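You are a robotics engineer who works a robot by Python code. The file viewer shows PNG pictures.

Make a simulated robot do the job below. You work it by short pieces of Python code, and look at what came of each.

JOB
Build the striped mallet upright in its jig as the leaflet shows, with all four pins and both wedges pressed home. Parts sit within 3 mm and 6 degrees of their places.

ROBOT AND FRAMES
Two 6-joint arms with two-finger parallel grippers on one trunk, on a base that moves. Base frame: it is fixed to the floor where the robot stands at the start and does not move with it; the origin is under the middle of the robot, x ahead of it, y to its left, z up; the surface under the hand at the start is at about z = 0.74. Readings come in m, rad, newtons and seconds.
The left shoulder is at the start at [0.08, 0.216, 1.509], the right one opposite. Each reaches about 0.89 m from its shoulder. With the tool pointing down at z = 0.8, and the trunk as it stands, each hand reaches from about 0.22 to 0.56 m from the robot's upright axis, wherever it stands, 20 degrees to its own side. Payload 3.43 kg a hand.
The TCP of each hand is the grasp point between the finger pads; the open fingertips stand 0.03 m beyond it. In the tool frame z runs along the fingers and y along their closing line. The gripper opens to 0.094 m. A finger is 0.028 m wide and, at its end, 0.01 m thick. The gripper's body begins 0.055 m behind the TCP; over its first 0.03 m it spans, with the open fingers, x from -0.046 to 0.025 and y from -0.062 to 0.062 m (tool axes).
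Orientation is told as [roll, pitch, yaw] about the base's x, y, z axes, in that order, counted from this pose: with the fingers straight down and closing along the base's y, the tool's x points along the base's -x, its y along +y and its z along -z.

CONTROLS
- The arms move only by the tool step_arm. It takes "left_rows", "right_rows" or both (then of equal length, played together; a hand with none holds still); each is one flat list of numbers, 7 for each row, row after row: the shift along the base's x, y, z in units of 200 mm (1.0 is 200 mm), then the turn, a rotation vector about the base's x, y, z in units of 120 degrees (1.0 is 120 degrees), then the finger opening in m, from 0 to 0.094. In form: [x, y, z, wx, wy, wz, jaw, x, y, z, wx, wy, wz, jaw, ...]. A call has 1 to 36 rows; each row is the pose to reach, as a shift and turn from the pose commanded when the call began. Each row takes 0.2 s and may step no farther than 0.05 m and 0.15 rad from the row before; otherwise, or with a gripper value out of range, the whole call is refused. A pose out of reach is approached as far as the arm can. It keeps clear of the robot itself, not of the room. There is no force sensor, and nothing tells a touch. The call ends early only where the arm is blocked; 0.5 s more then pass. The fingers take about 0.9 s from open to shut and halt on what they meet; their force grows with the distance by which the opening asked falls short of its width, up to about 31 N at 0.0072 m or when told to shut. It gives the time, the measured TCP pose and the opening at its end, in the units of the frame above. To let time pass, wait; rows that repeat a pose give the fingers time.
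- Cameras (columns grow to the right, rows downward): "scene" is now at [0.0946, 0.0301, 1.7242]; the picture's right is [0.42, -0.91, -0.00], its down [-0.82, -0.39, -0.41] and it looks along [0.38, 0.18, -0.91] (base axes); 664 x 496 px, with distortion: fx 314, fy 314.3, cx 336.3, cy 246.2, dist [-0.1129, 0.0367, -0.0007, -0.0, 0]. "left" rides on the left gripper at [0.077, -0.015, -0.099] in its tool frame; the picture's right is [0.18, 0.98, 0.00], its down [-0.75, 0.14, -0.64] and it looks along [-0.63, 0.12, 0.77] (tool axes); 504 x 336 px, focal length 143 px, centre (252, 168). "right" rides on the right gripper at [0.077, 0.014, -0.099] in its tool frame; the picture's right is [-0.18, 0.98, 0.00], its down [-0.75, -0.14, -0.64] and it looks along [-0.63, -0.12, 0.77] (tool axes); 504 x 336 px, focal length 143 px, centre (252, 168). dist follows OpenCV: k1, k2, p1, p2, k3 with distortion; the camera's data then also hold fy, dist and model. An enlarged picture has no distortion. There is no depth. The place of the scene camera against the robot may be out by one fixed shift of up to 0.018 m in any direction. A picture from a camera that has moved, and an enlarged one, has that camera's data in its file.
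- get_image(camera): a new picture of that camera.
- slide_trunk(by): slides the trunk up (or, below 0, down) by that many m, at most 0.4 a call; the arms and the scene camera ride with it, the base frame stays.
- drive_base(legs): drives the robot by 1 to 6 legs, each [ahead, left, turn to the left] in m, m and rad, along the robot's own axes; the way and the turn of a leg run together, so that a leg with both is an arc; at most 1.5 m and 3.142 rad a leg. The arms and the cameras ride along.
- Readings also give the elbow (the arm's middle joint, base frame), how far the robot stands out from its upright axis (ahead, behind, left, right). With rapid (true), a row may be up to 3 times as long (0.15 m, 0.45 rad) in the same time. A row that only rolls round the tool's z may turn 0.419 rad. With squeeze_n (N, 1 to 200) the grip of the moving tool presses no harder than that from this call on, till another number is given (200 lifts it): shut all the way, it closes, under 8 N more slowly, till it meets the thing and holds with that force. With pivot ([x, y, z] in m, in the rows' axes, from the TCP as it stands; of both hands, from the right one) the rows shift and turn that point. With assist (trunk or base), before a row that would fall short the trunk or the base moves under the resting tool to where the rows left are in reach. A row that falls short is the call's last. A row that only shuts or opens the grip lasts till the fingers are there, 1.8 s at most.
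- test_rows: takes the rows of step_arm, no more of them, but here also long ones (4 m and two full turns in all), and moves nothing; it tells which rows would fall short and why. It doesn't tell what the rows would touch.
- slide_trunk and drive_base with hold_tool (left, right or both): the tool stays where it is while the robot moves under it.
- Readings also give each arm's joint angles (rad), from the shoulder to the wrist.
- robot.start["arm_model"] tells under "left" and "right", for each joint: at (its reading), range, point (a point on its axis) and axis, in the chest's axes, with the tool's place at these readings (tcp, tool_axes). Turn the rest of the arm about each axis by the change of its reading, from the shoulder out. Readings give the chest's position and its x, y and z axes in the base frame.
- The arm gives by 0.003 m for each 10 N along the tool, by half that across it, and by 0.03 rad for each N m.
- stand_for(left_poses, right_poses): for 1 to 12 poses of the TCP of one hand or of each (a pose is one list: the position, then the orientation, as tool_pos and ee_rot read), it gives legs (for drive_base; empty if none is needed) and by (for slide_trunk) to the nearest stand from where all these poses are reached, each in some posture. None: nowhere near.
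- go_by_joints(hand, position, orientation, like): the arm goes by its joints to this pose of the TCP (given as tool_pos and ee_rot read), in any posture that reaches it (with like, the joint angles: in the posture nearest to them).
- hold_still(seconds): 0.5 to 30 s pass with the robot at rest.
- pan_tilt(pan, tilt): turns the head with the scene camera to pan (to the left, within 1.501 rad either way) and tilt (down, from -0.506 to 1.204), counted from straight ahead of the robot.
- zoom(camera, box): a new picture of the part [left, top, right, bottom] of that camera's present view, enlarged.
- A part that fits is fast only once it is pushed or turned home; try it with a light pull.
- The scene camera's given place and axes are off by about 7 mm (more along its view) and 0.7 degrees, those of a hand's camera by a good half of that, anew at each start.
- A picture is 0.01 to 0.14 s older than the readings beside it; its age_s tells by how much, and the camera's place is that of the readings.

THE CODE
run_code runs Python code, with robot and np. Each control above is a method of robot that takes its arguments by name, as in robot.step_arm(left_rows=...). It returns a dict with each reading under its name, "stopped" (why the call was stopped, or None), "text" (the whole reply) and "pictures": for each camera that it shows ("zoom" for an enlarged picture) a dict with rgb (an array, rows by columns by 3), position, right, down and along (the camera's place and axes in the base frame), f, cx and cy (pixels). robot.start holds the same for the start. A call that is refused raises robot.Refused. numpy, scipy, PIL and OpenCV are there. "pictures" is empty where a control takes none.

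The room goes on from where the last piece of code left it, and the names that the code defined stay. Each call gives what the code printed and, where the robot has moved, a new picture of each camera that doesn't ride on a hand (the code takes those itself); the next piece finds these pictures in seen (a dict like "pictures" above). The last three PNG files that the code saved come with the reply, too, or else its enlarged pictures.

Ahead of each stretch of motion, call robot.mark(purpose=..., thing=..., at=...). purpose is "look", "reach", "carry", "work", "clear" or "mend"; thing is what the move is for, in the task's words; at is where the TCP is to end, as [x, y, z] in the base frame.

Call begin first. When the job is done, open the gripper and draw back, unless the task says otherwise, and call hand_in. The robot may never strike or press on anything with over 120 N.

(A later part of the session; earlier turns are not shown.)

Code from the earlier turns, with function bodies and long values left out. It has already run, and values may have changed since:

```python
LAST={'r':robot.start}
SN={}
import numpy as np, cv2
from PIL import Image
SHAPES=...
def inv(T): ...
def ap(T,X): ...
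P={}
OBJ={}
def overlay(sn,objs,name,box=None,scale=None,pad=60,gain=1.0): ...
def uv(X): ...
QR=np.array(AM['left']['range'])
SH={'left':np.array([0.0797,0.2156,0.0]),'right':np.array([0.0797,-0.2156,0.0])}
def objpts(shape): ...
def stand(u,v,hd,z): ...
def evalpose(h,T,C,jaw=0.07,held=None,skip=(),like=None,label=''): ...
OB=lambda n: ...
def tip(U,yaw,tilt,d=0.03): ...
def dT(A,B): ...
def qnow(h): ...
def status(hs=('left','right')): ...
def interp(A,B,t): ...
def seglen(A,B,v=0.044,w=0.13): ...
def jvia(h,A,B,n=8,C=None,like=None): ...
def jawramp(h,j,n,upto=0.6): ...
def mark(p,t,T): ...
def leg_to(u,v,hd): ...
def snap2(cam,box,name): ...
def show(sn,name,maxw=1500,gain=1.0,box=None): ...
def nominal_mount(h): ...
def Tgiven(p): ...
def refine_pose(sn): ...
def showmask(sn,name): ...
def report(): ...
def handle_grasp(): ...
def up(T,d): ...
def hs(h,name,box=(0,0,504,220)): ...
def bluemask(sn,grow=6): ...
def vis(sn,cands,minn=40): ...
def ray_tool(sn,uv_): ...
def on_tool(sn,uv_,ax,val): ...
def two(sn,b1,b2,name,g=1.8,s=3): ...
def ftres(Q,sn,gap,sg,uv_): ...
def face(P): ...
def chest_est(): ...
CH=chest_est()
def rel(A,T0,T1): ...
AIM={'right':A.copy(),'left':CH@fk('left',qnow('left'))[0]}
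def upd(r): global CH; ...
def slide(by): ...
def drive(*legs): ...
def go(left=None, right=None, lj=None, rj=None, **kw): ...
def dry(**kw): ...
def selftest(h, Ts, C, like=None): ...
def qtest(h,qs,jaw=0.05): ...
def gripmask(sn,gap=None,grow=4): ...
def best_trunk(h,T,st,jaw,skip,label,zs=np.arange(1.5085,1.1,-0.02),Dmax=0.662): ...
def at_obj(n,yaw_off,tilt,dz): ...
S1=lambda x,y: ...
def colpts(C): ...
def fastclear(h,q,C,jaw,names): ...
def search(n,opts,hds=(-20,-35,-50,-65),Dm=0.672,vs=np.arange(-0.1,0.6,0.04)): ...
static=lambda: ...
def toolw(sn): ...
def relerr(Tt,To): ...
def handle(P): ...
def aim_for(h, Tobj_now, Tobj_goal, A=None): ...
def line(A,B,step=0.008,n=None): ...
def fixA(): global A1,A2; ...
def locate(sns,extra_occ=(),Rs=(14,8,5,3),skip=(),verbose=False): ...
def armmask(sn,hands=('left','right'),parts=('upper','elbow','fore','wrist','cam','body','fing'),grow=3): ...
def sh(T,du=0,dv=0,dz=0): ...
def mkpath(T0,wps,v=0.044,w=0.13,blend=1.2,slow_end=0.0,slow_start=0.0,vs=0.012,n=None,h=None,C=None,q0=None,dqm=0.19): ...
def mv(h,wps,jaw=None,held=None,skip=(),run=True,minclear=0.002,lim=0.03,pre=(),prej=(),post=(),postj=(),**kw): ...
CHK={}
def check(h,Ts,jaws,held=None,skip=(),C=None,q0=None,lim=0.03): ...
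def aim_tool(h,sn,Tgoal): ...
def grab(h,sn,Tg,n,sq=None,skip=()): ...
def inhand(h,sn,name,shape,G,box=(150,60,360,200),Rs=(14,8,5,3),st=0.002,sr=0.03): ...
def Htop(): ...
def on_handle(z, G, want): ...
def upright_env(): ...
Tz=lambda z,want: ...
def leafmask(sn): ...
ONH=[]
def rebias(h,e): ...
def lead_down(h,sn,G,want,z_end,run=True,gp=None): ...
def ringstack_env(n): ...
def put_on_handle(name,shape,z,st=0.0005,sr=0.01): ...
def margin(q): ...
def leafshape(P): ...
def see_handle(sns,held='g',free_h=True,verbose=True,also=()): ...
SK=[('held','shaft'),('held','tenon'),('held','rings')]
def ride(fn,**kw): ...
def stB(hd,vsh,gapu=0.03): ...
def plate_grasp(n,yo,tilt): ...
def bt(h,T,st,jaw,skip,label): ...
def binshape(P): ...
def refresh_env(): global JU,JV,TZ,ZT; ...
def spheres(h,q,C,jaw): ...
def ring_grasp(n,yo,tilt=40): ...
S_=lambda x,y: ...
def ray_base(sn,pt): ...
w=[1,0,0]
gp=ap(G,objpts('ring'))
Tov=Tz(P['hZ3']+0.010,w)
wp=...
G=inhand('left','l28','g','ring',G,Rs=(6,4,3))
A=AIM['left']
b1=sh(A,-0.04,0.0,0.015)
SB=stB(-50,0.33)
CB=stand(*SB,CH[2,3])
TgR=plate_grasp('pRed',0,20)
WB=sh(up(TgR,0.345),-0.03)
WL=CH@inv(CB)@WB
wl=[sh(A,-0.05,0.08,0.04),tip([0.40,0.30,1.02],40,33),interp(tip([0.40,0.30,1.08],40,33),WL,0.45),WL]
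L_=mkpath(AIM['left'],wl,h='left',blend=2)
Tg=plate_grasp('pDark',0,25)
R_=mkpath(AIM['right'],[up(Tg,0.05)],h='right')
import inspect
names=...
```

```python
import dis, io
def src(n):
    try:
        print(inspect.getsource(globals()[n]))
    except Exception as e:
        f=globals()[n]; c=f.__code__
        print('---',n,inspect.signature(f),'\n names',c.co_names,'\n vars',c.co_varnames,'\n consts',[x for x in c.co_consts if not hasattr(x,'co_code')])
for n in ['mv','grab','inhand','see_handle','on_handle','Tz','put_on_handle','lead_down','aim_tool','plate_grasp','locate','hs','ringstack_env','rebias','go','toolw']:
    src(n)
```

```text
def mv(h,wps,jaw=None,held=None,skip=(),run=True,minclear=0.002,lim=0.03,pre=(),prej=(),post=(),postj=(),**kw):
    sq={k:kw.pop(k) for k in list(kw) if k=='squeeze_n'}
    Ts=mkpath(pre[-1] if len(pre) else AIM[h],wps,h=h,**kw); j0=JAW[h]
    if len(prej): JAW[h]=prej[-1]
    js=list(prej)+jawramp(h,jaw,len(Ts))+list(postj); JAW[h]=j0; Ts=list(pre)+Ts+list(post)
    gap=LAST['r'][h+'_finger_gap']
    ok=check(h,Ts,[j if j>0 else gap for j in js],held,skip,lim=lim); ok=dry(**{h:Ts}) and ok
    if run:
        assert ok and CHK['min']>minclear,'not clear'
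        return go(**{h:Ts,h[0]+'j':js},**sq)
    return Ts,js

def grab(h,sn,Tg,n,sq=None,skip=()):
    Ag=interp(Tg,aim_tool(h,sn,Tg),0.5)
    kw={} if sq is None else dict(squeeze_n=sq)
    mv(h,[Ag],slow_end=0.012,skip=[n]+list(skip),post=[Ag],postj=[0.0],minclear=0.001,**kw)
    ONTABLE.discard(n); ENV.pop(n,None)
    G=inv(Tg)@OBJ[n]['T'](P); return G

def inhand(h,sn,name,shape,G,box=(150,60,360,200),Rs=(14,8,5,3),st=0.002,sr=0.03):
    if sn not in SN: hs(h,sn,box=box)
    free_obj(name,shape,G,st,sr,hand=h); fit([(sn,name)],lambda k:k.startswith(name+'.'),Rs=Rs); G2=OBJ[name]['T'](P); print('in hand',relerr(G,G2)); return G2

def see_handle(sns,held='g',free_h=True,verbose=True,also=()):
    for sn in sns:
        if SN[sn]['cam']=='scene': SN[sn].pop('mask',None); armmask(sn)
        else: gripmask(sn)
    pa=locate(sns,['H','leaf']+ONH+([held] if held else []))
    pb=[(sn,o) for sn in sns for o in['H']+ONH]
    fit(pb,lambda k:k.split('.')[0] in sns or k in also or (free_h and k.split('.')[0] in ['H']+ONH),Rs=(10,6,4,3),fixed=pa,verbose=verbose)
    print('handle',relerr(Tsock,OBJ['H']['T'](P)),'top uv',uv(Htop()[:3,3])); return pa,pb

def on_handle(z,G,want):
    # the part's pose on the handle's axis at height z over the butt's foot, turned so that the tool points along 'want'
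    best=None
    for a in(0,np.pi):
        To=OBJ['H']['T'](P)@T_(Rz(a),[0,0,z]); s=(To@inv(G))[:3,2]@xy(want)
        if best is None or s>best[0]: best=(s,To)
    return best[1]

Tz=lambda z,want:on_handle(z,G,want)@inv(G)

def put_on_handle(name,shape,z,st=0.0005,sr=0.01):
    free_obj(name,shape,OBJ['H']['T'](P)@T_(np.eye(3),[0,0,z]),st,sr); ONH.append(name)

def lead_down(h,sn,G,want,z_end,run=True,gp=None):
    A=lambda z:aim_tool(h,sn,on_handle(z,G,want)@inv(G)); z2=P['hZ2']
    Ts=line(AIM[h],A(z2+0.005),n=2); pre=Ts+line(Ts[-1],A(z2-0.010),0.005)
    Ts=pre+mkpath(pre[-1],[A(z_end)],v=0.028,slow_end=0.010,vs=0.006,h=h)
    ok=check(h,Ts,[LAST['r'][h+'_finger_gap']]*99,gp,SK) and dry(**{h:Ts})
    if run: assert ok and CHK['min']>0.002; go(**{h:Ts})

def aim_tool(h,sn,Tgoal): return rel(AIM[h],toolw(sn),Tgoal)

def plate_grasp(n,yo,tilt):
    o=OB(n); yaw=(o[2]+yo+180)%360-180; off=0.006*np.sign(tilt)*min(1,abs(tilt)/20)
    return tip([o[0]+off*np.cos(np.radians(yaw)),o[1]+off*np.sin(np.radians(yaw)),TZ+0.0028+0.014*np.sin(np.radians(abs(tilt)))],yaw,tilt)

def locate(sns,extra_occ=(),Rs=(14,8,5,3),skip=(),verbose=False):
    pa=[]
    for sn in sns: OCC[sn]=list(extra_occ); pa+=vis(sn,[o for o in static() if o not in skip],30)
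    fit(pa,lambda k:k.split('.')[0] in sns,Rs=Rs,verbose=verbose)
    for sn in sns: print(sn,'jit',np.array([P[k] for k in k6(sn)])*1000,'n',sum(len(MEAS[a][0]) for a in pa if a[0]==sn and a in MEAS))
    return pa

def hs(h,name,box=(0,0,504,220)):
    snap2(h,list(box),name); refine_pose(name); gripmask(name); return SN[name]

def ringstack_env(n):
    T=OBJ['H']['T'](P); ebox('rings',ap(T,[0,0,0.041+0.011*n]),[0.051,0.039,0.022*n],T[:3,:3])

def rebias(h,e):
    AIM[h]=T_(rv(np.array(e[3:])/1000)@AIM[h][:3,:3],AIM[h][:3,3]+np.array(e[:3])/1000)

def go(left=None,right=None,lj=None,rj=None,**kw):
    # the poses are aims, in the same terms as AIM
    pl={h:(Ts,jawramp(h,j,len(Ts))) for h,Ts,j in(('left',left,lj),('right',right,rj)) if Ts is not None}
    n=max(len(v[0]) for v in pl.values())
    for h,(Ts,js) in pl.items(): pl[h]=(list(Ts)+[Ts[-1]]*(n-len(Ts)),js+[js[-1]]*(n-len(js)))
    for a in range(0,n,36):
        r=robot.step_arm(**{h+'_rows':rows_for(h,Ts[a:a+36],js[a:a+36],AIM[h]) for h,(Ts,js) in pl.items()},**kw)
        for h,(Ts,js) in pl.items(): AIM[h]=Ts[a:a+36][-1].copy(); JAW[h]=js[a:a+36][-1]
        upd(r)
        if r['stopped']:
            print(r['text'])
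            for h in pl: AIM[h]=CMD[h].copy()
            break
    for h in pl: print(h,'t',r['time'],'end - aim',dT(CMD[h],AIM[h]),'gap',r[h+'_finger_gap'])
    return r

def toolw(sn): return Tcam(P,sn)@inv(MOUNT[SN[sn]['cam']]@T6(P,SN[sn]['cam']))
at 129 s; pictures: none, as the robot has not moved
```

```python
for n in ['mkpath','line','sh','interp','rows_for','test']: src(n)
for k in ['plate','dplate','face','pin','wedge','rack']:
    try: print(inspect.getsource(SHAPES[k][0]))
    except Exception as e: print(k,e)
print({k:round(v*1000,2) for k,v in P.items() if '.' not in k})
snap2('scene',[0,0,664,496],'ov'); show('ov','a.png',gain=1.2)
```

```text
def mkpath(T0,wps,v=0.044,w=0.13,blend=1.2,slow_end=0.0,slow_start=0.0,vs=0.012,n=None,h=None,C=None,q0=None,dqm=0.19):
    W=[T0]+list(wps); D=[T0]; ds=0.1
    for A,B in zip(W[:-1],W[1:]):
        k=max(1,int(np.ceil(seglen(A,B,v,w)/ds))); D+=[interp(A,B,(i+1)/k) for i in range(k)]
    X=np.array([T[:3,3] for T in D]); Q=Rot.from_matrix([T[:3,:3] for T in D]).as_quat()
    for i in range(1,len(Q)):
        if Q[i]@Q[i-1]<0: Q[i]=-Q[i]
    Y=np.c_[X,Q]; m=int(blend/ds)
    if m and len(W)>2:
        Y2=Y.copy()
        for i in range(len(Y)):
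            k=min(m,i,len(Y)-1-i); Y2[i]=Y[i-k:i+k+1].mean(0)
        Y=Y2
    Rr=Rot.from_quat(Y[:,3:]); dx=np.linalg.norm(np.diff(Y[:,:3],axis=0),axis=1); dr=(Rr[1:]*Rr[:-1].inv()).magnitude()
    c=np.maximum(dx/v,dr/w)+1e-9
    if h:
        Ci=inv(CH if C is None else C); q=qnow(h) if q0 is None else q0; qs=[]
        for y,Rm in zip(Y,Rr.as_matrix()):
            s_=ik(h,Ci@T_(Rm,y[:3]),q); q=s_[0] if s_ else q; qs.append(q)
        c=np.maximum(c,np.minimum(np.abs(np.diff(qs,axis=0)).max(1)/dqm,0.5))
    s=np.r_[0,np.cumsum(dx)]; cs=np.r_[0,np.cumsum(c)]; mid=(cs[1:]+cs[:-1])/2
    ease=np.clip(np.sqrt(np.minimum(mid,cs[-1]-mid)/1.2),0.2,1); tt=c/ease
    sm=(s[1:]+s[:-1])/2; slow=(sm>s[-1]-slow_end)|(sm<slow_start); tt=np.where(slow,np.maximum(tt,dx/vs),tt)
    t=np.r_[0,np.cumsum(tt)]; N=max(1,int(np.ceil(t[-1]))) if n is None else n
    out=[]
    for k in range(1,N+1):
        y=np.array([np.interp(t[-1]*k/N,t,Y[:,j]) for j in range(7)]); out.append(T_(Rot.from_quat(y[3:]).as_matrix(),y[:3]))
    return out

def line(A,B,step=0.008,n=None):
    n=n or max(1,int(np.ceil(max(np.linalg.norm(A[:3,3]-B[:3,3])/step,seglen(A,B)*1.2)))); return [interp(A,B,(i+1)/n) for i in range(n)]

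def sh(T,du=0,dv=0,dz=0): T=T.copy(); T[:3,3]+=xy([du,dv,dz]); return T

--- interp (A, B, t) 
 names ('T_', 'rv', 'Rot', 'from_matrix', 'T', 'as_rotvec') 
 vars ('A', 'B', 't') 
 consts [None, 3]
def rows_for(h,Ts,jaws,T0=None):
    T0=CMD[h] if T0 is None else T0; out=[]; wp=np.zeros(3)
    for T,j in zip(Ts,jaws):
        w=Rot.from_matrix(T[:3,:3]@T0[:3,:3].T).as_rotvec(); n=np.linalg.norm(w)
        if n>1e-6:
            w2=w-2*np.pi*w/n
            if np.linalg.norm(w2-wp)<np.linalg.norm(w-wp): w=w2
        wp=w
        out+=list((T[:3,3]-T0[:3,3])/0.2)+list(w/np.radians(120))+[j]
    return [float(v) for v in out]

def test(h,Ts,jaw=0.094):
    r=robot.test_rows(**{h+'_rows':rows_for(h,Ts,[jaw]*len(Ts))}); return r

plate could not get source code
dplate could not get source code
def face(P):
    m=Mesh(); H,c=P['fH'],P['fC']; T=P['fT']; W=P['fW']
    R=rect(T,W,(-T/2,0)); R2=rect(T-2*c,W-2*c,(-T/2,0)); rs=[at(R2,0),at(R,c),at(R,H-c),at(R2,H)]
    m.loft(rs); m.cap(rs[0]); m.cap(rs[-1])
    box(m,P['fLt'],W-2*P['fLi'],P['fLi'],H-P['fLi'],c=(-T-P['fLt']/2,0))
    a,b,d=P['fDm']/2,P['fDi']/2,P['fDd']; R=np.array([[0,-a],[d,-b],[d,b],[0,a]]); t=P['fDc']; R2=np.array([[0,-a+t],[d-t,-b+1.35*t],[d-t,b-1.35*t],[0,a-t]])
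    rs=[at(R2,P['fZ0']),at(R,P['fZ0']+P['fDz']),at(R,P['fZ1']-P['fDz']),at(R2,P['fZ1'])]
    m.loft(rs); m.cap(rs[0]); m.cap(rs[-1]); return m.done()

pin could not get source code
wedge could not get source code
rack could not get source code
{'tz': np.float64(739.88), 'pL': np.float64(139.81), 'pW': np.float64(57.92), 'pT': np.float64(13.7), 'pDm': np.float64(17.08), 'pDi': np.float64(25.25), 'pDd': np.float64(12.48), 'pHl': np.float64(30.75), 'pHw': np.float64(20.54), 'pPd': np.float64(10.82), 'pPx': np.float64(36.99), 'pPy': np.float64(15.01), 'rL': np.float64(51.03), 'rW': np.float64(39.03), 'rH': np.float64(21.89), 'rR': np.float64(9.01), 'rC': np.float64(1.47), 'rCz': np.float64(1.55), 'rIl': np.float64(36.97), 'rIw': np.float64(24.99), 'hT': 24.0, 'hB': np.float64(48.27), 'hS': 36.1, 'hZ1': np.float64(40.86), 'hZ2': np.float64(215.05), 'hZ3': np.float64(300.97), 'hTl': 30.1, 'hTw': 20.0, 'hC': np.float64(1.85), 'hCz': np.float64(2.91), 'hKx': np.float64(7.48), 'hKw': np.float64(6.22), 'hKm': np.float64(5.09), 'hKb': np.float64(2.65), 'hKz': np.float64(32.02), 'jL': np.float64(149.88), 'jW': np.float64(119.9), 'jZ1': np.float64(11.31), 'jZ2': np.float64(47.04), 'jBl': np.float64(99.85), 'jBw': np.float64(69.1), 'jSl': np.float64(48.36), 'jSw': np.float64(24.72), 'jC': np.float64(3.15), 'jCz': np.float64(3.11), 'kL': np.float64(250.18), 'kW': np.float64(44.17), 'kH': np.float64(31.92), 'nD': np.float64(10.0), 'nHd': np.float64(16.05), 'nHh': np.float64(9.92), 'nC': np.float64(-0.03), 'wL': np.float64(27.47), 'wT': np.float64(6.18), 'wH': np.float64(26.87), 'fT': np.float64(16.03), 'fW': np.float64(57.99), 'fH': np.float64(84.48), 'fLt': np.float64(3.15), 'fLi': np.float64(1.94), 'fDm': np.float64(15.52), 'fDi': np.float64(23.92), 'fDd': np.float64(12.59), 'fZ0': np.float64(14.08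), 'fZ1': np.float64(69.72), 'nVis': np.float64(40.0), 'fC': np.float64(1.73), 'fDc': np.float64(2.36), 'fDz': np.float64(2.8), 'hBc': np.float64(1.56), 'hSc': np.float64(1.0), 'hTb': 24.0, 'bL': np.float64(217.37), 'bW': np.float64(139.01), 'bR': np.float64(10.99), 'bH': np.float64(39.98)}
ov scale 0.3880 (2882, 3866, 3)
at 129 s; pictures: a.png
```

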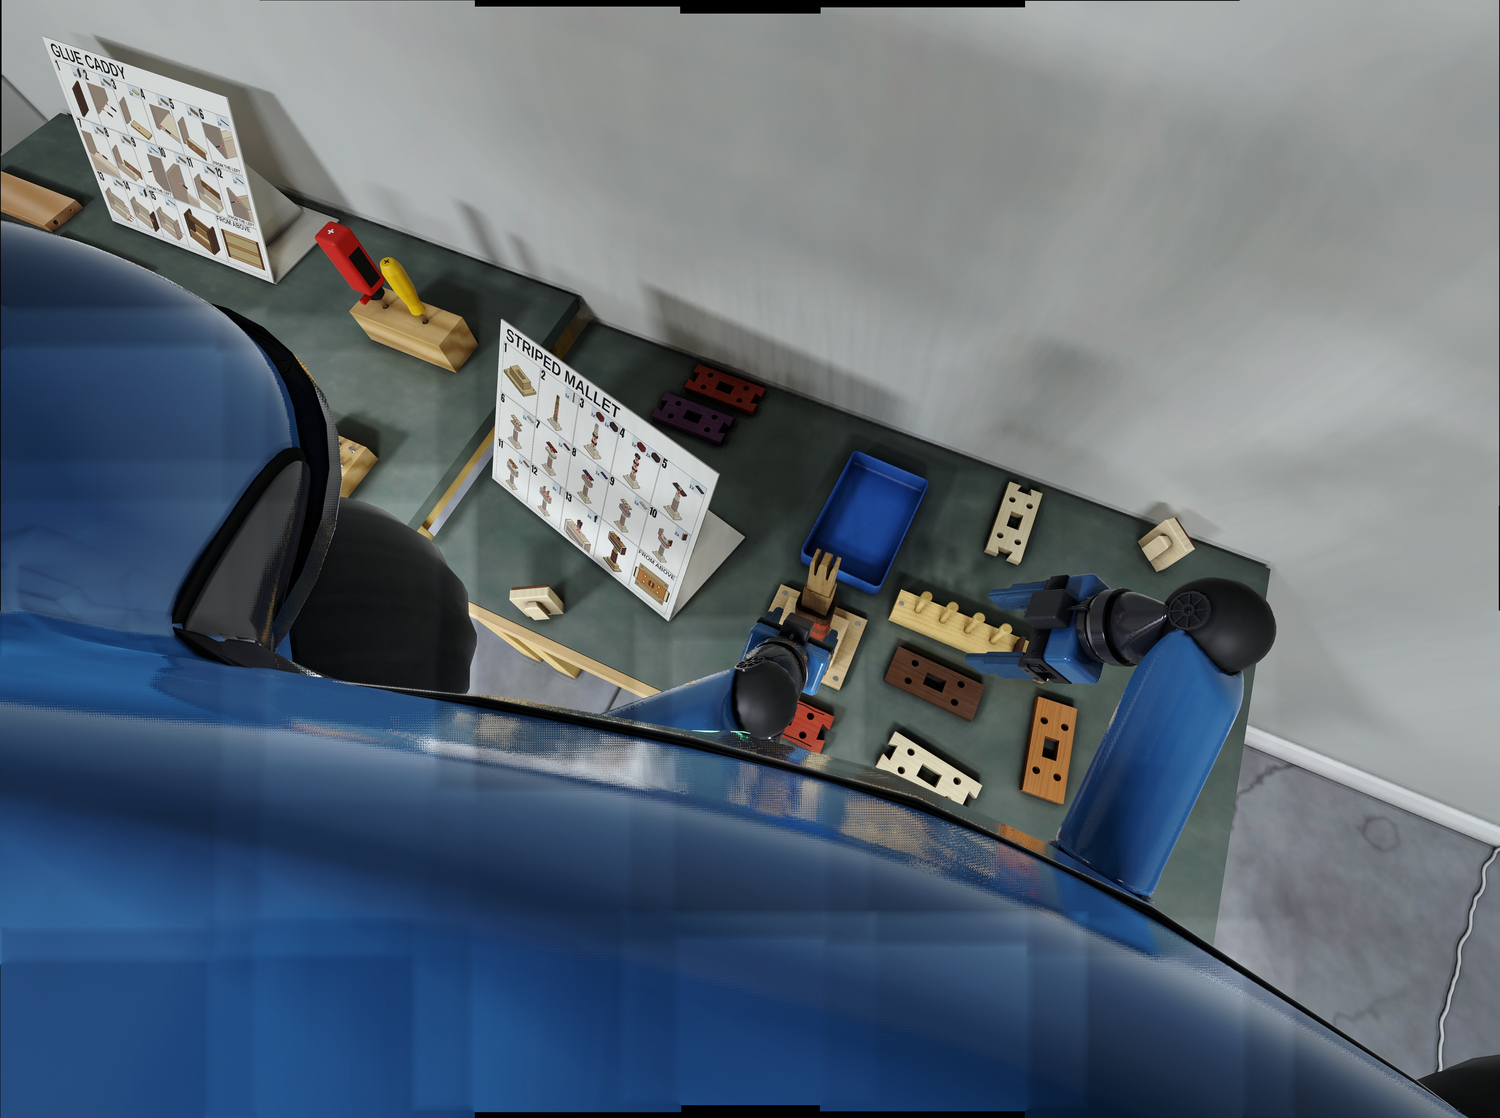

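```python
im=SN['ov']['rgb']; s=1/0.388
src_=np.float32([[502,319],[719,474],[668,620],[492,480]])*s
W_,H_=2000,1400
Mh=cv2.getPerspectiveTransform(src_,np.float32([[0,0],[W_,0],[W_,H_],[0,H_]]))
o=cv2.warpPerspective(im,Mh,(W_,H_),flags=cv2.INTER_CUBIC)
Image.fromarray(o).save('a.png')
print([ (k,SN[k]['cam']) for k in SN])
import os; print(sorted(os.listdir('.'))[:80])
```

```text
[('s0', 'scene'), ('l0', 'left'), ('r0', 'right'), ('s1', 'scene'), ('l1', 'left'), ('r1', 'right'), ('r2', 'right'), ('l2', 'left'), ('r3', 'right'), ('s3', 'scene'), ('r4', 'right'), ('r5', 'right'), ('r6', 'right'), ('s6', 'scene'), ('r7', 'right'), ('s7', 'scene'), ('s8', 'scene'), ('r9', 'right'), ('r10', 'right'), ('r11', 'right'), ('s11', 'scene'), ('r12', 'right'), ('r13', 'right'), ('s13', 'scene'), ('r14', 'right'), ('r15', 'right'), ('s15', 'scene'), ('r16', 'right'), ('r17', 'right'), ('s17', 'scene'), ('r18', 'right'), ('r19', 'right'), ('s19', 'scene'), ('r20', 'right'), ('l21', 'left'), ('s21', 'scene'), ('l22', 'left'), ('l23', 'left'), ('l24', 'left'), ('s24', 'scene'), ('l25', 'left'), ('l26', 'left'), ('l26b', 'left'), ('l27', 'left'), ('l28', 'left'), ('s28', 'scene'), ('l29', 'left'), ('ov', 'scene')]
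['.link', '.mark', '.new', '.shown', 'a.png', 'b.png', 'c.png', 'kin.py', 'l0.png', 'left.png', 'mot.py', 'now.json', 'pics', 'plan.py', 'printed.txt', 'r0.png', 'right.png', 's0.png', 'snaps', 'vis.py', 'vis2.py', 'z1.png']
at 129 s; pictures: a.png
```

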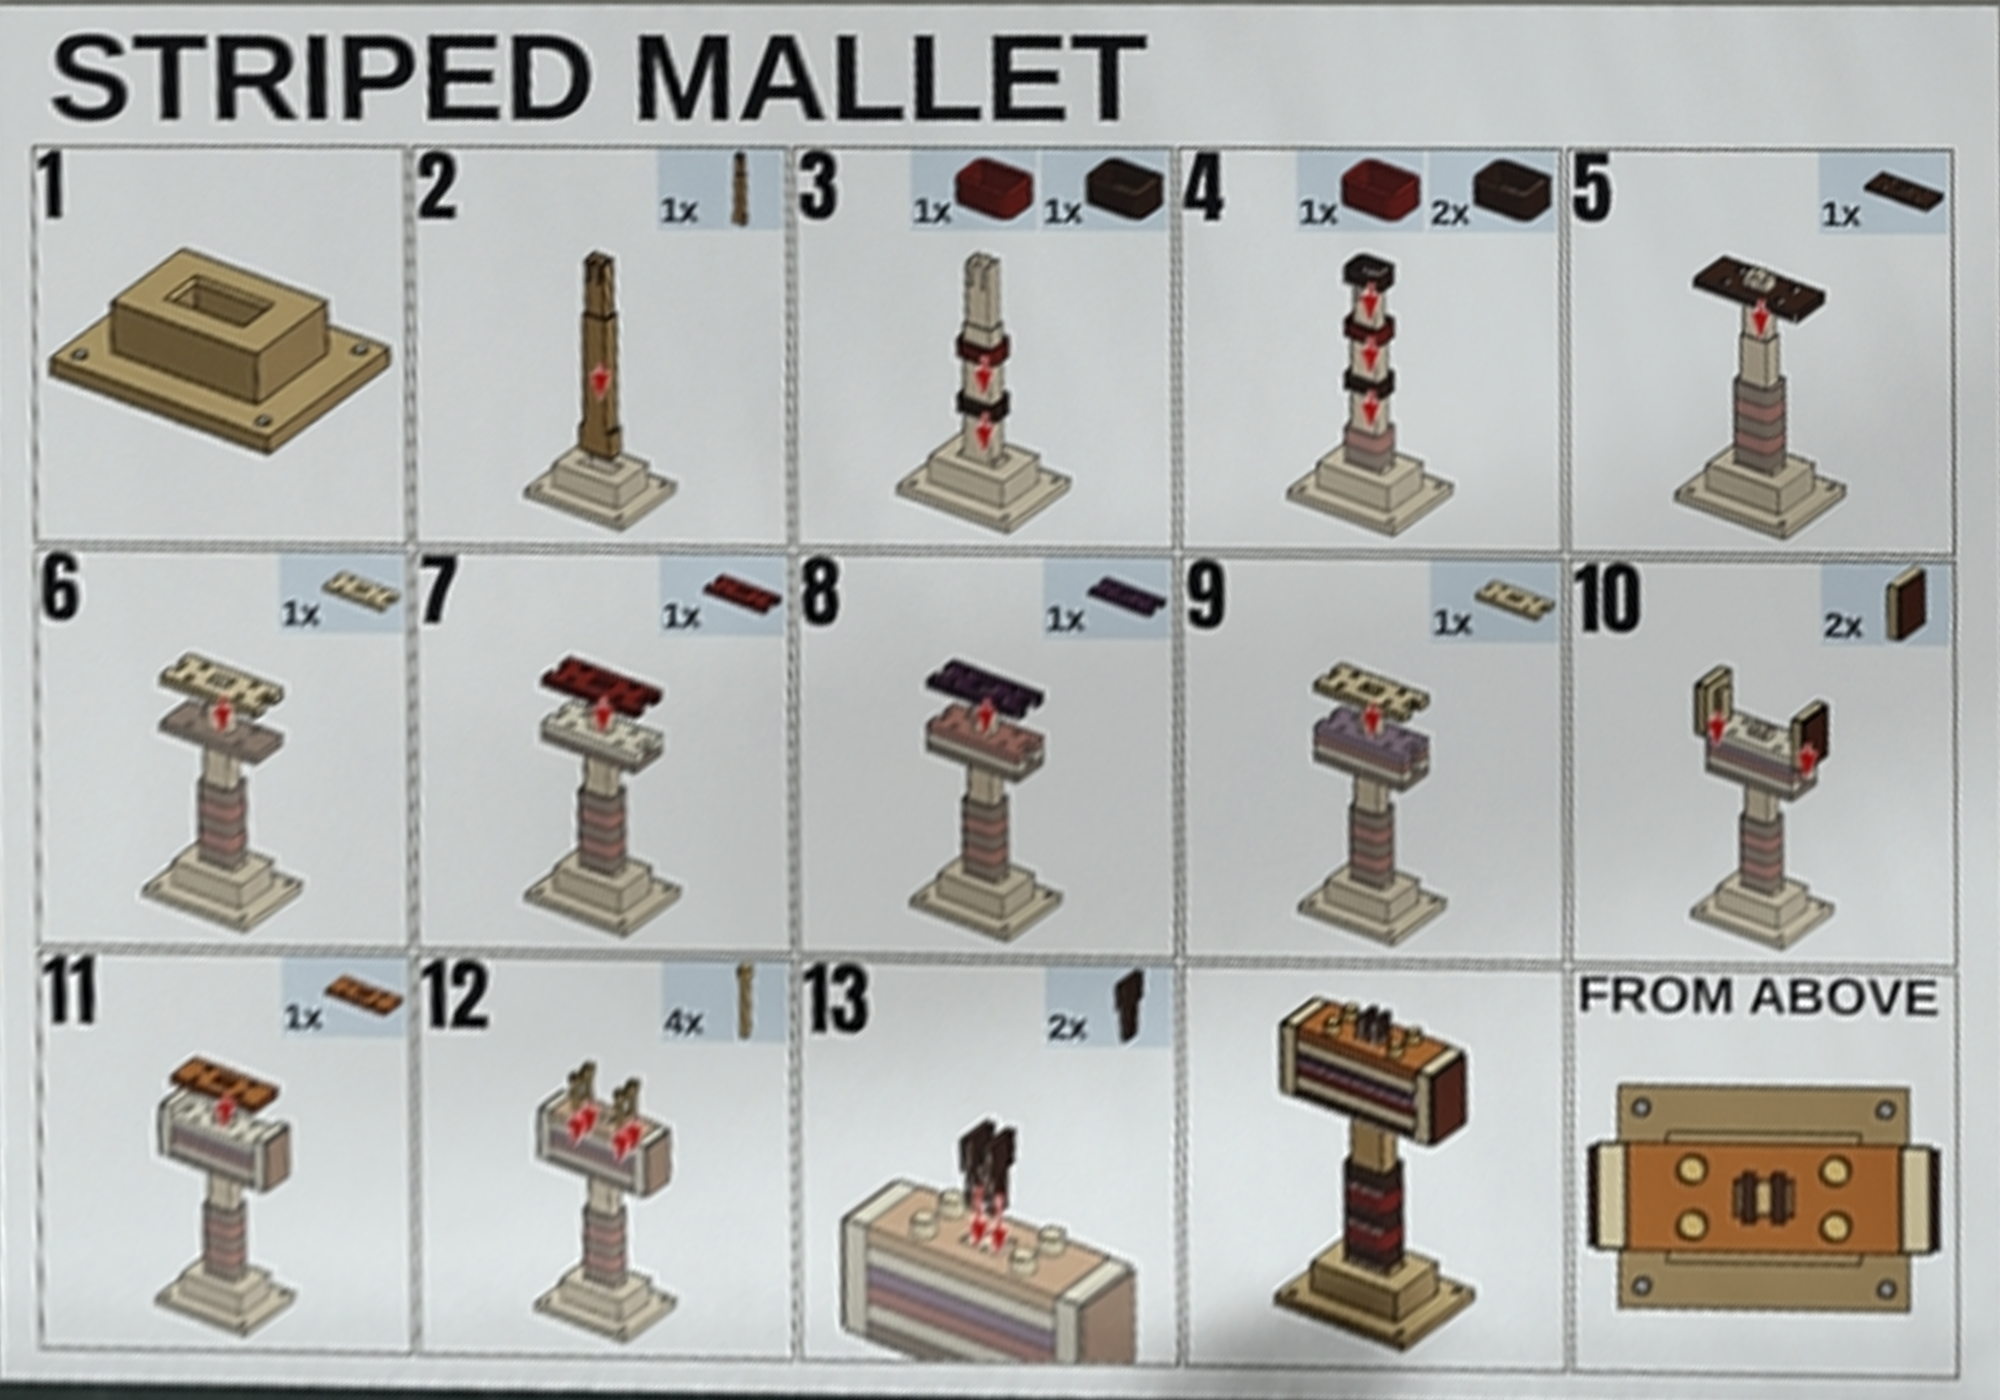

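```python
def ut(T):
    z=uv(T[:3,2]) ; y=uv(T[:3,1]); tp=uv(T[:3,3]+T[:3,2]*0.03)
    return 'tip %s z %s y %s'%(tp.round(4),z.round(3),y.round(3))
print('SB',SB); print('WB',ut(WB)); print('WL',ut(WL))
for T in wl: print('wl',ut(T))
print('AIM left',ut(AIM['left'])); print('AIM right',ut(AIM['right']))
print(QR)
Tr=plate_grasp('pRed',0,20); print('red grasp',ut(Tr),OB('pRed'))
print(uv(ap(CH,SH['left'])),uv(ap(CH,SH['right'])), uv(ap(CB,SH['left'])),uv(ap(CB,SH['right'])))
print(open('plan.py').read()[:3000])
```

```text
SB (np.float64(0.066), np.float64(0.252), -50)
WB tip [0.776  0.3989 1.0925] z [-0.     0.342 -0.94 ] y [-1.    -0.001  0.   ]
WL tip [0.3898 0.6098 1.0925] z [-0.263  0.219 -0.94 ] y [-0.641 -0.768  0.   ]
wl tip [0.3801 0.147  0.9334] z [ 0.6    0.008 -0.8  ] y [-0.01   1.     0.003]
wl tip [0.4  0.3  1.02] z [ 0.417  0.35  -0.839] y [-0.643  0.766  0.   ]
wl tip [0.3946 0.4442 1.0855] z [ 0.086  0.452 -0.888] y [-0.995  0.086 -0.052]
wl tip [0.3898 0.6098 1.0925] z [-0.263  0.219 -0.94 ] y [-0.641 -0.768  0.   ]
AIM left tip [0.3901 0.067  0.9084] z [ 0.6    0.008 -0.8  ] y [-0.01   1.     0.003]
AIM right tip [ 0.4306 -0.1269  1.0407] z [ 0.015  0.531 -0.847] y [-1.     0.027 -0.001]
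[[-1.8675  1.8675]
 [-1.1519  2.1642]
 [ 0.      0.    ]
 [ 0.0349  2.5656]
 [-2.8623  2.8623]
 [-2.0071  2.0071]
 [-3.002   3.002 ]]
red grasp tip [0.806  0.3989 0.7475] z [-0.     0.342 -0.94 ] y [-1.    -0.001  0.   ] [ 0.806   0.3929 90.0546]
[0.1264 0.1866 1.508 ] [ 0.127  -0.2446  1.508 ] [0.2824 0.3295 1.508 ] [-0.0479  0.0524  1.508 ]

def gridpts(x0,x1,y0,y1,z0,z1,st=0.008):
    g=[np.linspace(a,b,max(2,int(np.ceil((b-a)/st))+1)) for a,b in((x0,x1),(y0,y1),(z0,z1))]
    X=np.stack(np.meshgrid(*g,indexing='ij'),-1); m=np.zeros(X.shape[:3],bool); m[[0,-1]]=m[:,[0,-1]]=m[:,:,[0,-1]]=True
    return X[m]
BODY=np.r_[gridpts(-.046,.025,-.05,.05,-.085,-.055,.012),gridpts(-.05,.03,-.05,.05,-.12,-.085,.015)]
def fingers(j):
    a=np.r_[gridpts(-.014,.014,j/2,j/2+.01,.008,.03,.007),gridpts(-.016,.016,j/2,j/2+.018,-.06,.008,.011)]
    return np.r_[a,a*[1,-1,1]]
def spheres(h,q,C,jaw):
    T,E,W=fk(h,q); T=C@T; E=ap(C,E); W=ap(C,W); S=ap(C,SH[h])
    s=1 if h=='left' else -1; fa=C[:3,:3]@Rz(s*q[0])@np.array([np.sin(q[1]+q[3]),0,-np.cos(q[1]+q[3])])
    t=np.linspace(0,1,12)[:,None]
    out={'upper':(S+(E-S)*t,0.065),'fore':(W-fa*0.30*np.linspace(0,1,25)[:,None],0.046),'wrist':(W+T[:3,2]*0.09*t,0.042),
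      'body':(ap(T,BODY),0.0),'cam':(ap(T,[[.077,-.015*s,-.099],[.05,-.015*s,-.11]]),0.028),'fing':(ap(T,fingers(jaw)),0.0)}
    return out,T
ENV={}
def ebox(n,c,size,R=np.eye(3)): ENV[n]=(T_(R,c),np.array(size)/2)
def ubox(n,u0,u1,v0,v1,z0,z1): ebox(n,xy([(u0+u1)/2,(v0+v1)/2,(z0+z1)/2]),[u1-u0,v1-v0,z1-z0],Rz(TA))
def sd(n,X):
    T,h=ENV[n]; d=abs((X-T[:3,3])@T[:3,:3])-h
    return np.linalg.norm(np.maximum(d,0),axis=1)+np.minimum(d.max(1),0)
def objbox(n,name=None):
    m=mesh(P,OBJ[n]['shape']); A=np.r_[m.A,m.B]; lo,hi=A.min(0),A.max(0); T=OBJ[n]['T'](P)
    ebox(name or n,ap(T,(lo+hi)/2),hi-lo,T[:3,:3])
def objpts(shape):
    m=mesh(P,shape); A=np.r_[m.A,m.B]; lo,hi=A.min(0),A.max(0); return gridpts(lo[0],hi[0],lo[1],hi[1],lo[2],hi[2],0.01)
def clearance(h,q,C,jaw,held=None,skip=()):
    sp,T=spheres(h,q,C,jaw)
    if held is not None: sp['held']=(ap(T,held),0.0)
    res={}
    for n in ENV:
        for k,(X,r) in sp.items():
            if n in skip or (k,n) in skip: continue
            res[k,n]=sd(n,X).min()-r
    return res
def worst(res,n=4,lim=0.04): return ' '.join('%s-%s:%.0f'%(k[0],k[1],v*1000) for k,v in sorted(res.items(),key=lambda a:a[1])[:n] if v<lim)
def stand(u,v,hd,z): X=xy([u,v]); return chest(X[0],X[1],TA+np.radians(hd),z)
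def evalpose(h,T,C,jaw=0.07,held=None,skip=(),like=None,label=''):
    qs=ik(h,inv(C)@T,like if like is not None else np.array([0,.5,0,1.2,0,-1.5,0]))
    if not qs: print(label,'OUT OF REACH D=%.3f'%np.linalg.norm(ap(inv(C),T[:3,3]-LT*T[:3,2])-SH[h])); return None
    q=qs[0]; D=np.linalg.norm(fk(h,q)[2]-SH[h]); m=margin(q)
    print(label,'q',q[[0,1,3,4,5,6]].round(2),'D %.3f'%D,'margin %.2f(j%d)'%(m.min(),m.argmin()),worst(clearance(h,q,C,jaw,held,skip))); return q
at 129 s; pictures: none, as the robot has not moved
```

```python
WB=sh(Tr,0,0,0.32); WL=CH@inv(CB)@WB
evalpose('left',WL,CH,0.066,label='WL')
WL2=CH@inv(CB)@sh(plate_grasp('pRed',0,26),0,0,0.32); evalpose('left',WL2,CH,0.066,label='WL2')
wl2=[wl[0],wl[1],interp(wl[1],WL2,0.5),WL2]; wl2[2]=sh(wl2[2],0,0,0.02)
L_=mkpath(AIM['left'],wl2,h='left'); check('left',L_,[0.066]*99,lim=0.06)
Tg=plate_grasp('pDark',0,25)
R_=mkpath(AIM['right'],[up(Tg,0.05)],h='right'); check('right',R_,[0.07]*99,lim=0.06)
print(len(L_),len(R_))
print(ut(up(Tg,0.05)),ut(Tg))
```

```text
WL q [ 0.85  0.52  1.4  -0.37 -1.91  1.47] D 0.568 margin 0.10(j5) 
WL2 q [ 0.81  0.52  1.38 -0.48 -1.89  1.48] D 0.572 margin 0.11(j5) 
left 23 rows; margin 0.09 j2 @9 dq 0.18 Dmax 0.572 qend [ 0.81  0.52  1.38 -0.48 -1.89  1.48] | fing-shaft:20@0 fing-rings:22@0 fing-tenon:39@2 body-tenon:51@0
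right 8 rows; margin 0.12 j5 @0 dq 0.15 Dmax 0.586 qend [-0.04 -0.05  1.3   0.46 -1.26 -1.64] | fing-pin1:29@7 fing-pin2:29@7 fing-rack:32@7 fing-pin3:38@7 fing-pDark:40@7 body-pin3:48@7 fing-table:53@7
23 8
tip [ 0.4409 -0.1311  0.7986] z [ 0.013  0.422 -0.906] y [-1.    0.03  0.  ] tip [ 0.4409 -0.1311  0.7486] z [ 0.013  0.422 -0.906] y [-1.    0.03  0.  ]
at 129 s; pictures: none, as the robot has not moved
```

```python
wl2=[wl[0],wl[1],sh(interp(wl[1],WL,0.5),0,0,0.02),WL]
L_=mkpath(AIM['left'],wl2,h='left'); ok1=check('left',L_,[0.066]*99,lim=0.06)
R_=mkpath(AIM['right'],[up(Tg,0.05)],h='right',n=len(L_)); ok2=check('right',R_,[0.07]*99,lim=0.06)
assert ok1 and ok2 and dry(left=L_,right=R_)
mark('reach','dark plate',Tg)
go(left=L_,right=R_,rj=0.074)
hs('right','r30'); locate(['r30']); print('tool',dT(toolw('r30'),AIM['right']))
overlay('r30',[o for o in static()],'a.png',gain=1.3)
```

```text
left 23 rows; margin 0.08 j2 @9 dq 0.18 Dmax 0.568 qend [ 0.85  0.52  1.4  -0.37 -1.91  1.47] | fing-shaft:20@0 fing-rings:22@0 fing-tenon:40@2 body-tenon:51@0
right 23 rows; margin 0.09 j5 @0 dq 0.05 Dmax 0.586 qend [-0.04 -0.05  1.3   0.46 -1.26 -1.64] | fing-pin1:29@22 fing-pin2:29@22 fing-rack:32@22 fing-pin3:38@22 fing-pDark:40@22 body-pin3:48@22 fing-table:53@22
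every row is in reach
left t 134.3 end - aim [-0.3  0.3  1.   7.9 -2.4  2. ] gap 0.066
right t 134.3 end - aim [ 0.4  0.2  0.8 -4.2 -4.7  0.6] gap 0.0739
r30 jit [-0.2051 -0.4722 -0.9709 -0.6365  0.637   0.3722] n 2192
tool [ 0.6 -0.8  0.7 -3.4 -4.   1.1]
r30 box [0, 0, 2913, 1219] scale 0.481
at 134 s; pictures: scene, a.png
```

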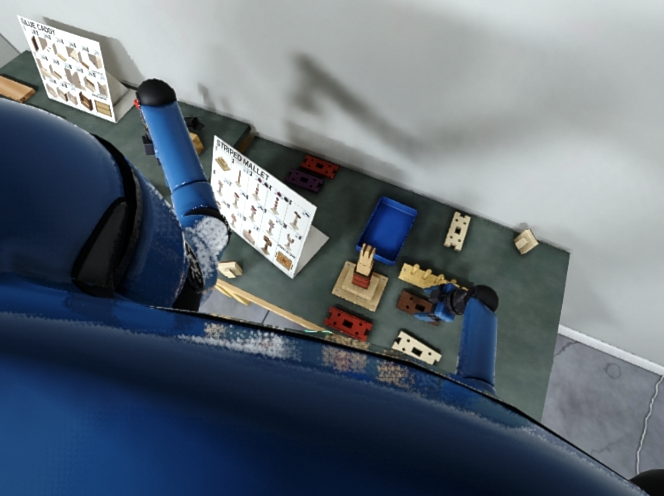

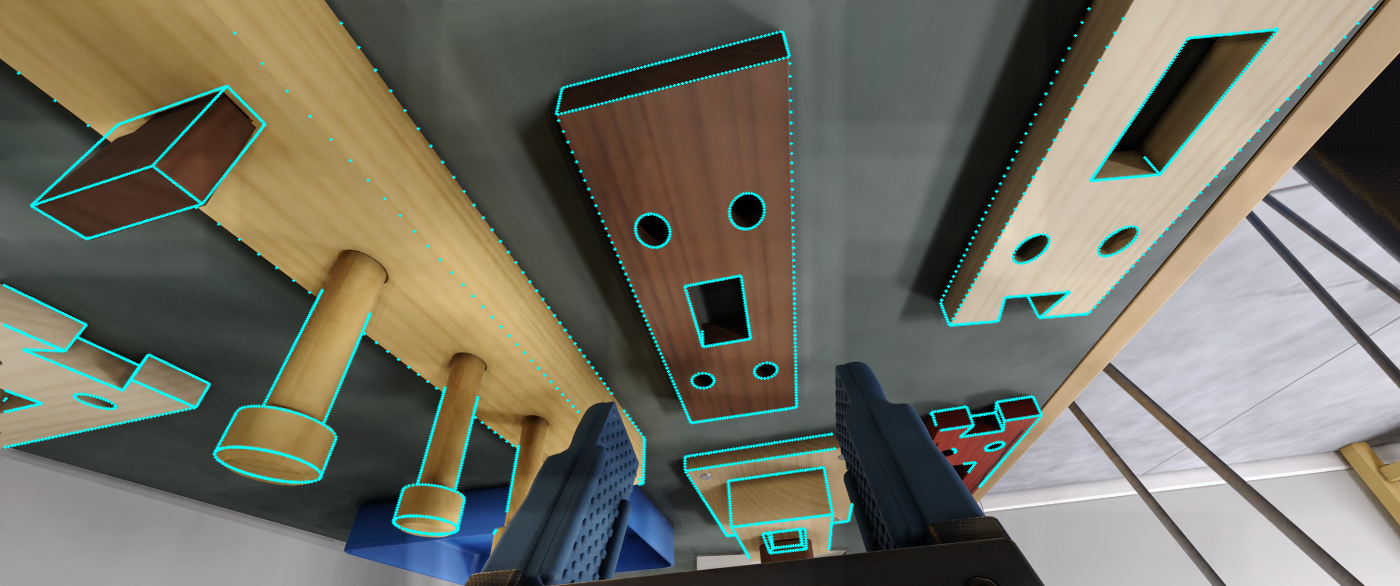

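```python
G=grab('right','r30',Tg,'pDark',sq=25)
G=inhand('right','r31','g','plate',G,box=(120,20,400,210))
overlay('r31',['g'],'a.png',gain=1.4)
print(LAST['r']['right_finger_gap'])
```

```text
right 5 rows; margin 0.77 j2 @0 dq 0.10 Dmax 0.629 qend [-0.04  0.04  1.02  0.5  -1.09 -1.74] | fing-table:3@3 fing-rack:15@3 fing-pin2:27@0 fing-pin1:27@0
every row is in reach
right t 136.6 end - aim [ 0.1 -1.2 -1.1 -0.4 -1.3 -4.9] gap 0.0573
r31/g:291,0.55
in hand (array([ 1.09, -0.1 ,  1.  ]), array([ 0.12, -0.25,  0.41]))
r31 box [304, 126, 1045, 1000] scale 1.259
0.0573
at 137 s; pictures: scene, a.png
```

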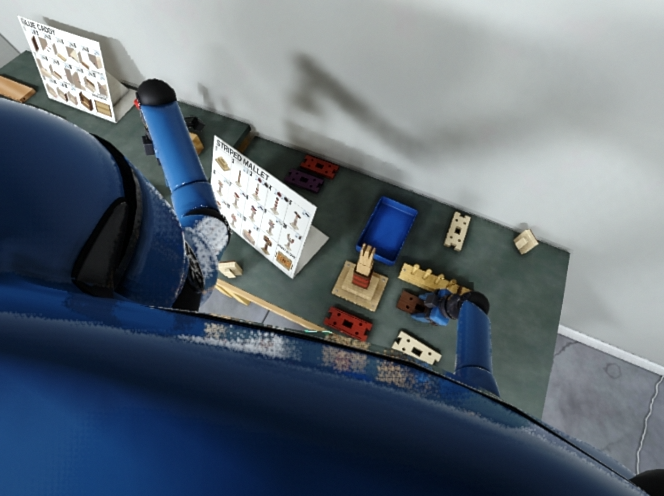

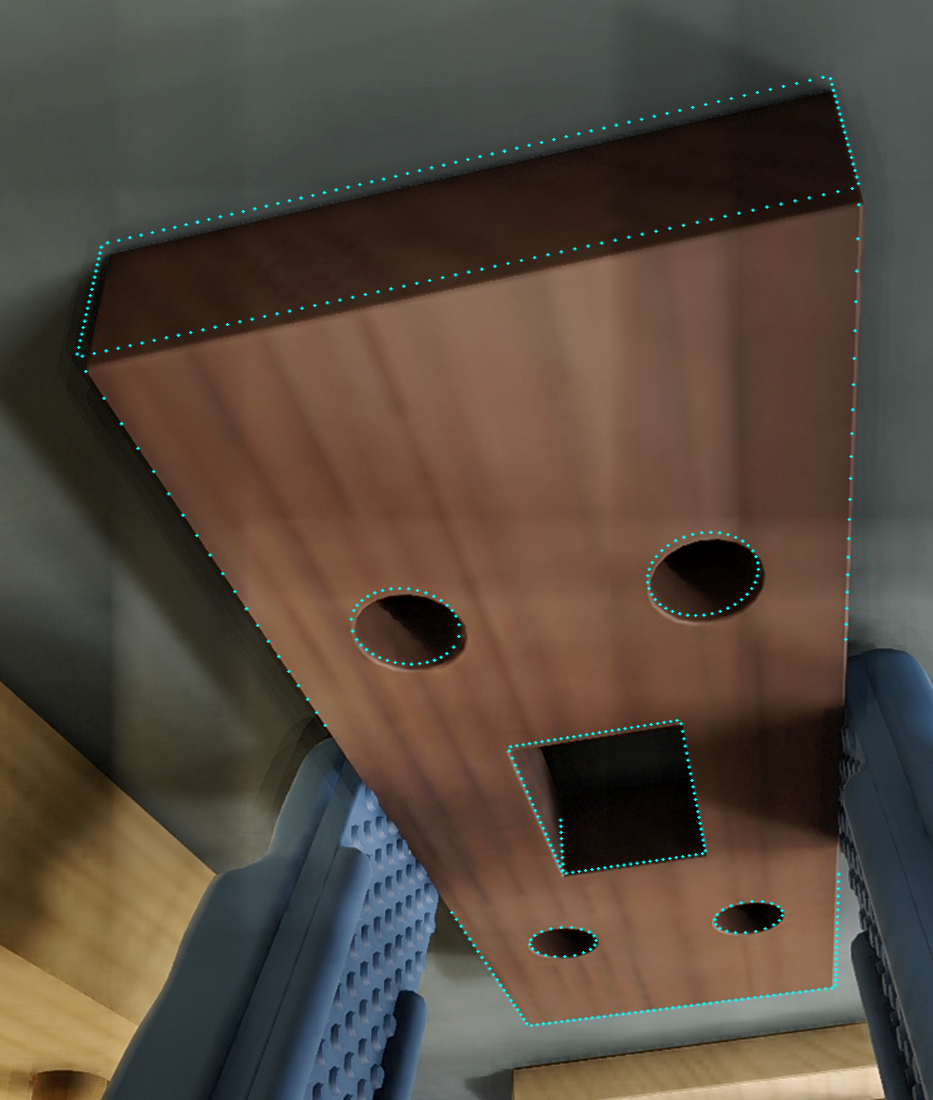

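```python
G0=inv(Tg)@OBJ['pDark']['T'](P)
G=inhand('right','r31','g','plate',G0,Rs=(30,24,18,12,8,5,3,3),st=0.004)
overlay('r31',['g'],'a.png',gain=1.4)
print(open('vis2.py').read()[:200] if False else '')
```

```text
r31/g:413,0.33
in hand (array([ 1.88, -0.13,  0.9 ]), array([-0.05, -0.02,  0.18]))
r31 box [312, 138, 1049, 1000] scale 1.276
at 137 s; pictures: a.png
```

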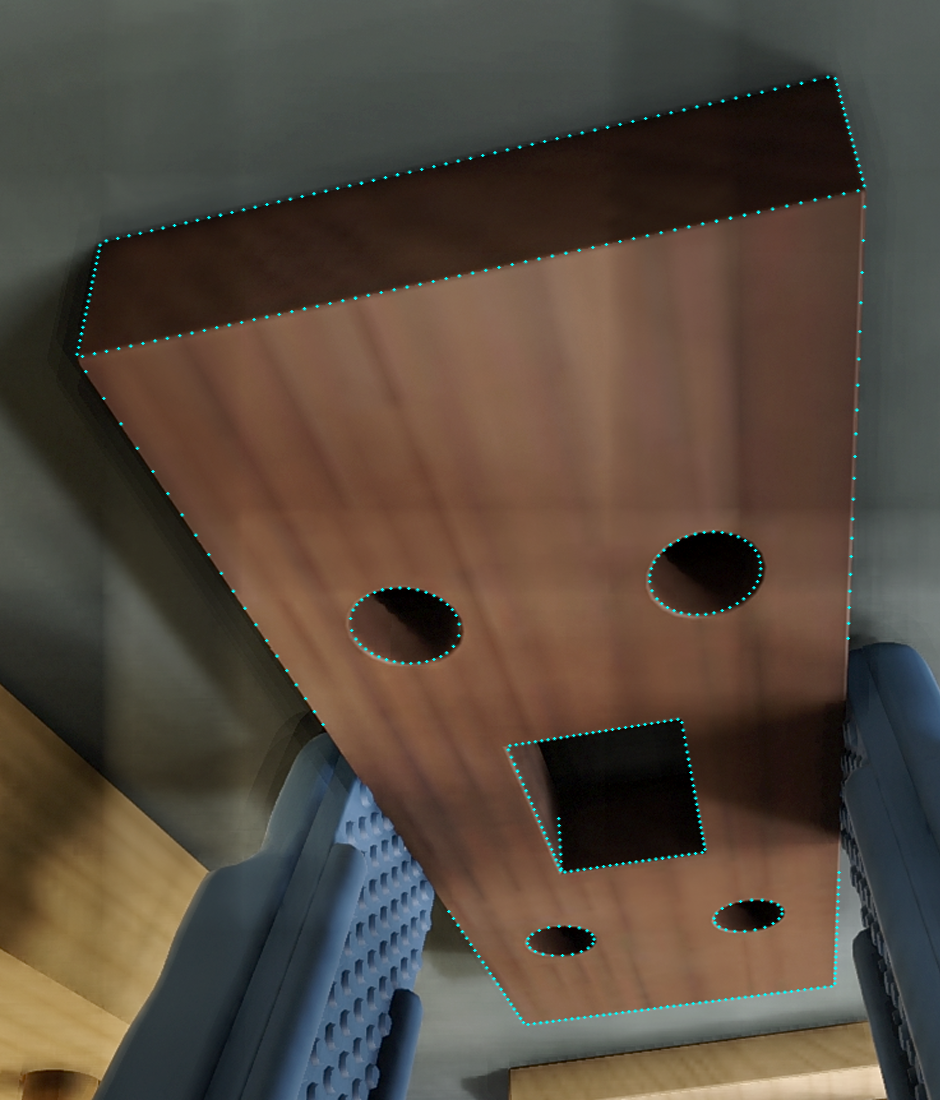

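```python
snap2('scene',[310,200,440,330],'s31'); see_handle(['s31'],held=None)
overlay('s31',['H','jig']+ONH,'a.png',gain=1.3)
upright_env()
want=[0,1,0]; gp=ap(G,objpts('plate'))
Ta=Tz(P['hZ3']+0.008,want); print(ut(Ta))
A=AIM['right']
w1=sh(A,0,-0.005,0.10); w2=sh(Ta,0,-0.13,0.025); w3=sh(Ta,0,-0.02,0.02)
Ts,js=mv('right',[w1,w2,w3,Ta],held=gp,skip=[('held','table')],run=False,slow_end=0.012,lim=0.05)
```

```text
s31 jit [ 0.9274 -2.1866  0.9957  0.247   0.0058 -0.0383] n 756
s31/H:161,0.36 s31/ring1:44,0.20 s31/ring2:33,0.16 s31/ring3:39,0.43 s31/ring4:38,0.11 s31/ring5:102,0.41
handle (array([-0.06, -0.21,  0.77]), array([0.15, 0.06, 0.02])) top uv [0.4333 0.0655 1.0527]
s31 box [69, 200, 526, 728] scale 2.083
tip [0.4332 0.0697 1.0685] z [-0.003  0.421 -0.907] y [-1.     0.001  0.003]
right 14 rows; margin 0.01 j5 @9 dq 0.18 Dmax 0.621 qend [-0.61  0.13  1.97  0.37 -1.82 -0.82] | held-tenon:8@13 fing-table:12@0 fing-tenon:21@13 fing-rack:24@0 fing-pin1:36@0 fing-pin2:36@0 body-pin2:36@0
every row is in reach
at 137 s; pictures: scene, a.png
```

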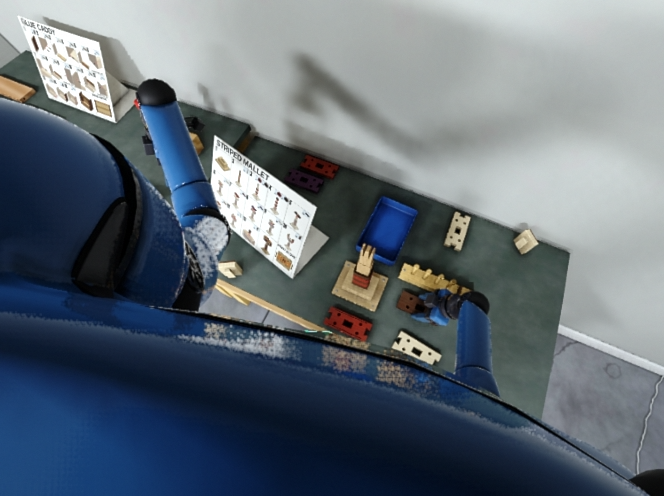

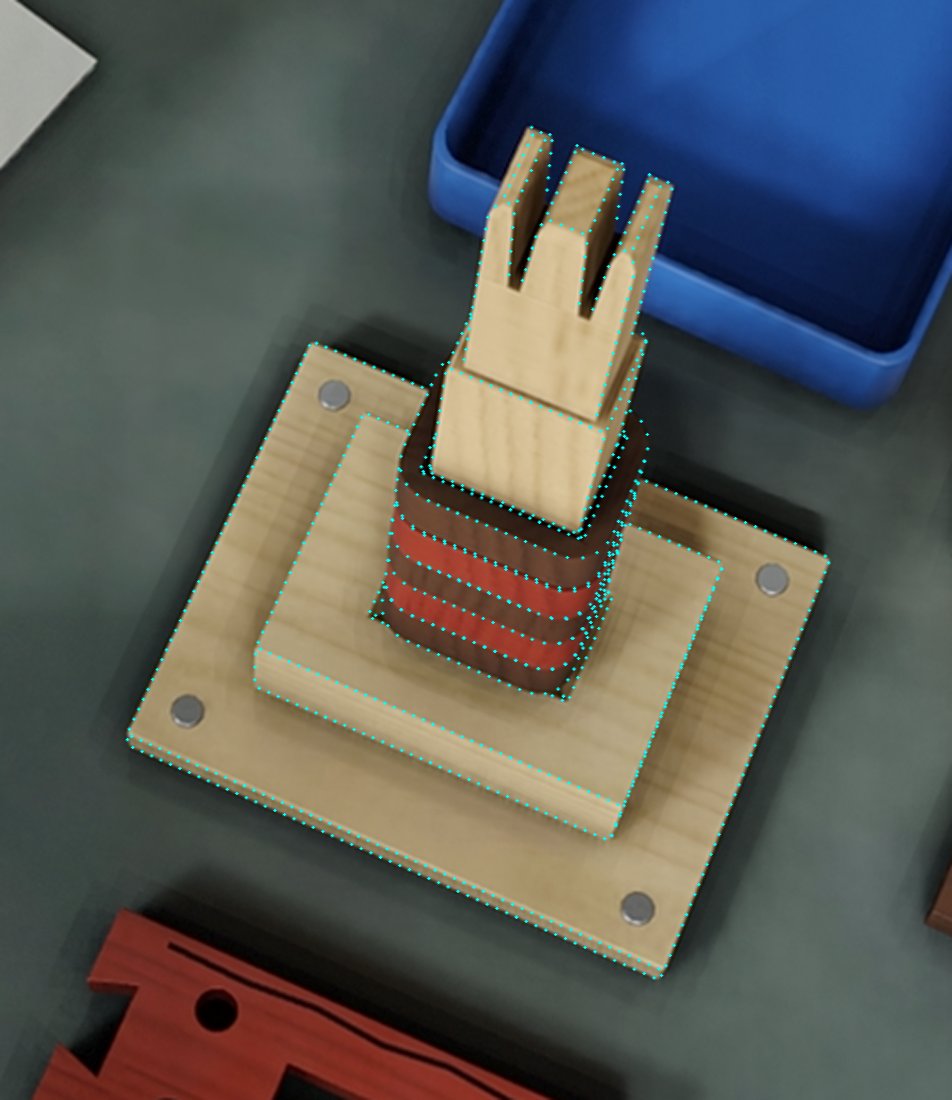

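```python
w1=sh(A,0,-0.005,0.10); w2=sh(Ta,0.03,-0.135,0.016); w3=sh(Ta,0.006,-0.03,0.012)
Ts,js=mv('right',[w1,w2,w3,Ta],held=gp,skip=[('held','table')],run=False,slow_end=0.012,lim=0.05)
def fine(Ts,T0,k=4):
    W=[T0]+list(Ts); return [interp(a,b,(i+1)/k) for a,b in zip(W[:-1],W[1:]) for i in range(k)]
check('right',fine(Ts,A),[0.057]*200,gp,[('held','table')])
assert CHK['min']>0.004
mark('carry','dark plate',Tz(P['hZ2'],want))
go(right=Ts)
hs('right','r32',box=(0,0,504,336)); snap2('scene',[310,200,440,330],'s32')
show('r32','a.png',gain=1.3); show('s32','b.png',gain=1.3)
```

```text
right 14 rows; margin 0.03 j5 @9 dq 0.18 Dmax 0.621 qend [-0.61  0.13  1.97  0.37 -1.82 -0.82] | held-tenon:8@13 fing-table:12@0 fing-tenon:21@13 fing-rack:24@0 fing-pin1:36@0 fing-pin2:36@2 body-pin2:36@0
every row is in reach
right 56 rows; margin 0.03 j5 @39 dq 0.05 Dmax 0.627 qend [-0.61  0.13  1.97  0.37 -1.82 -0.82] | fing-table:5@0 held-tenon:8@55 fing-tenon:21@55 fing-rack:23@0
right t 140.0 end - aim [ 0.6 -1.2  0.8 -2.4  0.2 -2.5] gap 0.0573
r32 scale 0.4960 (2016, 3024, 3)
s32 scale 1.6582 (784, 785, 3)
at 140 s; pictures: scene, a.png, b.png
```

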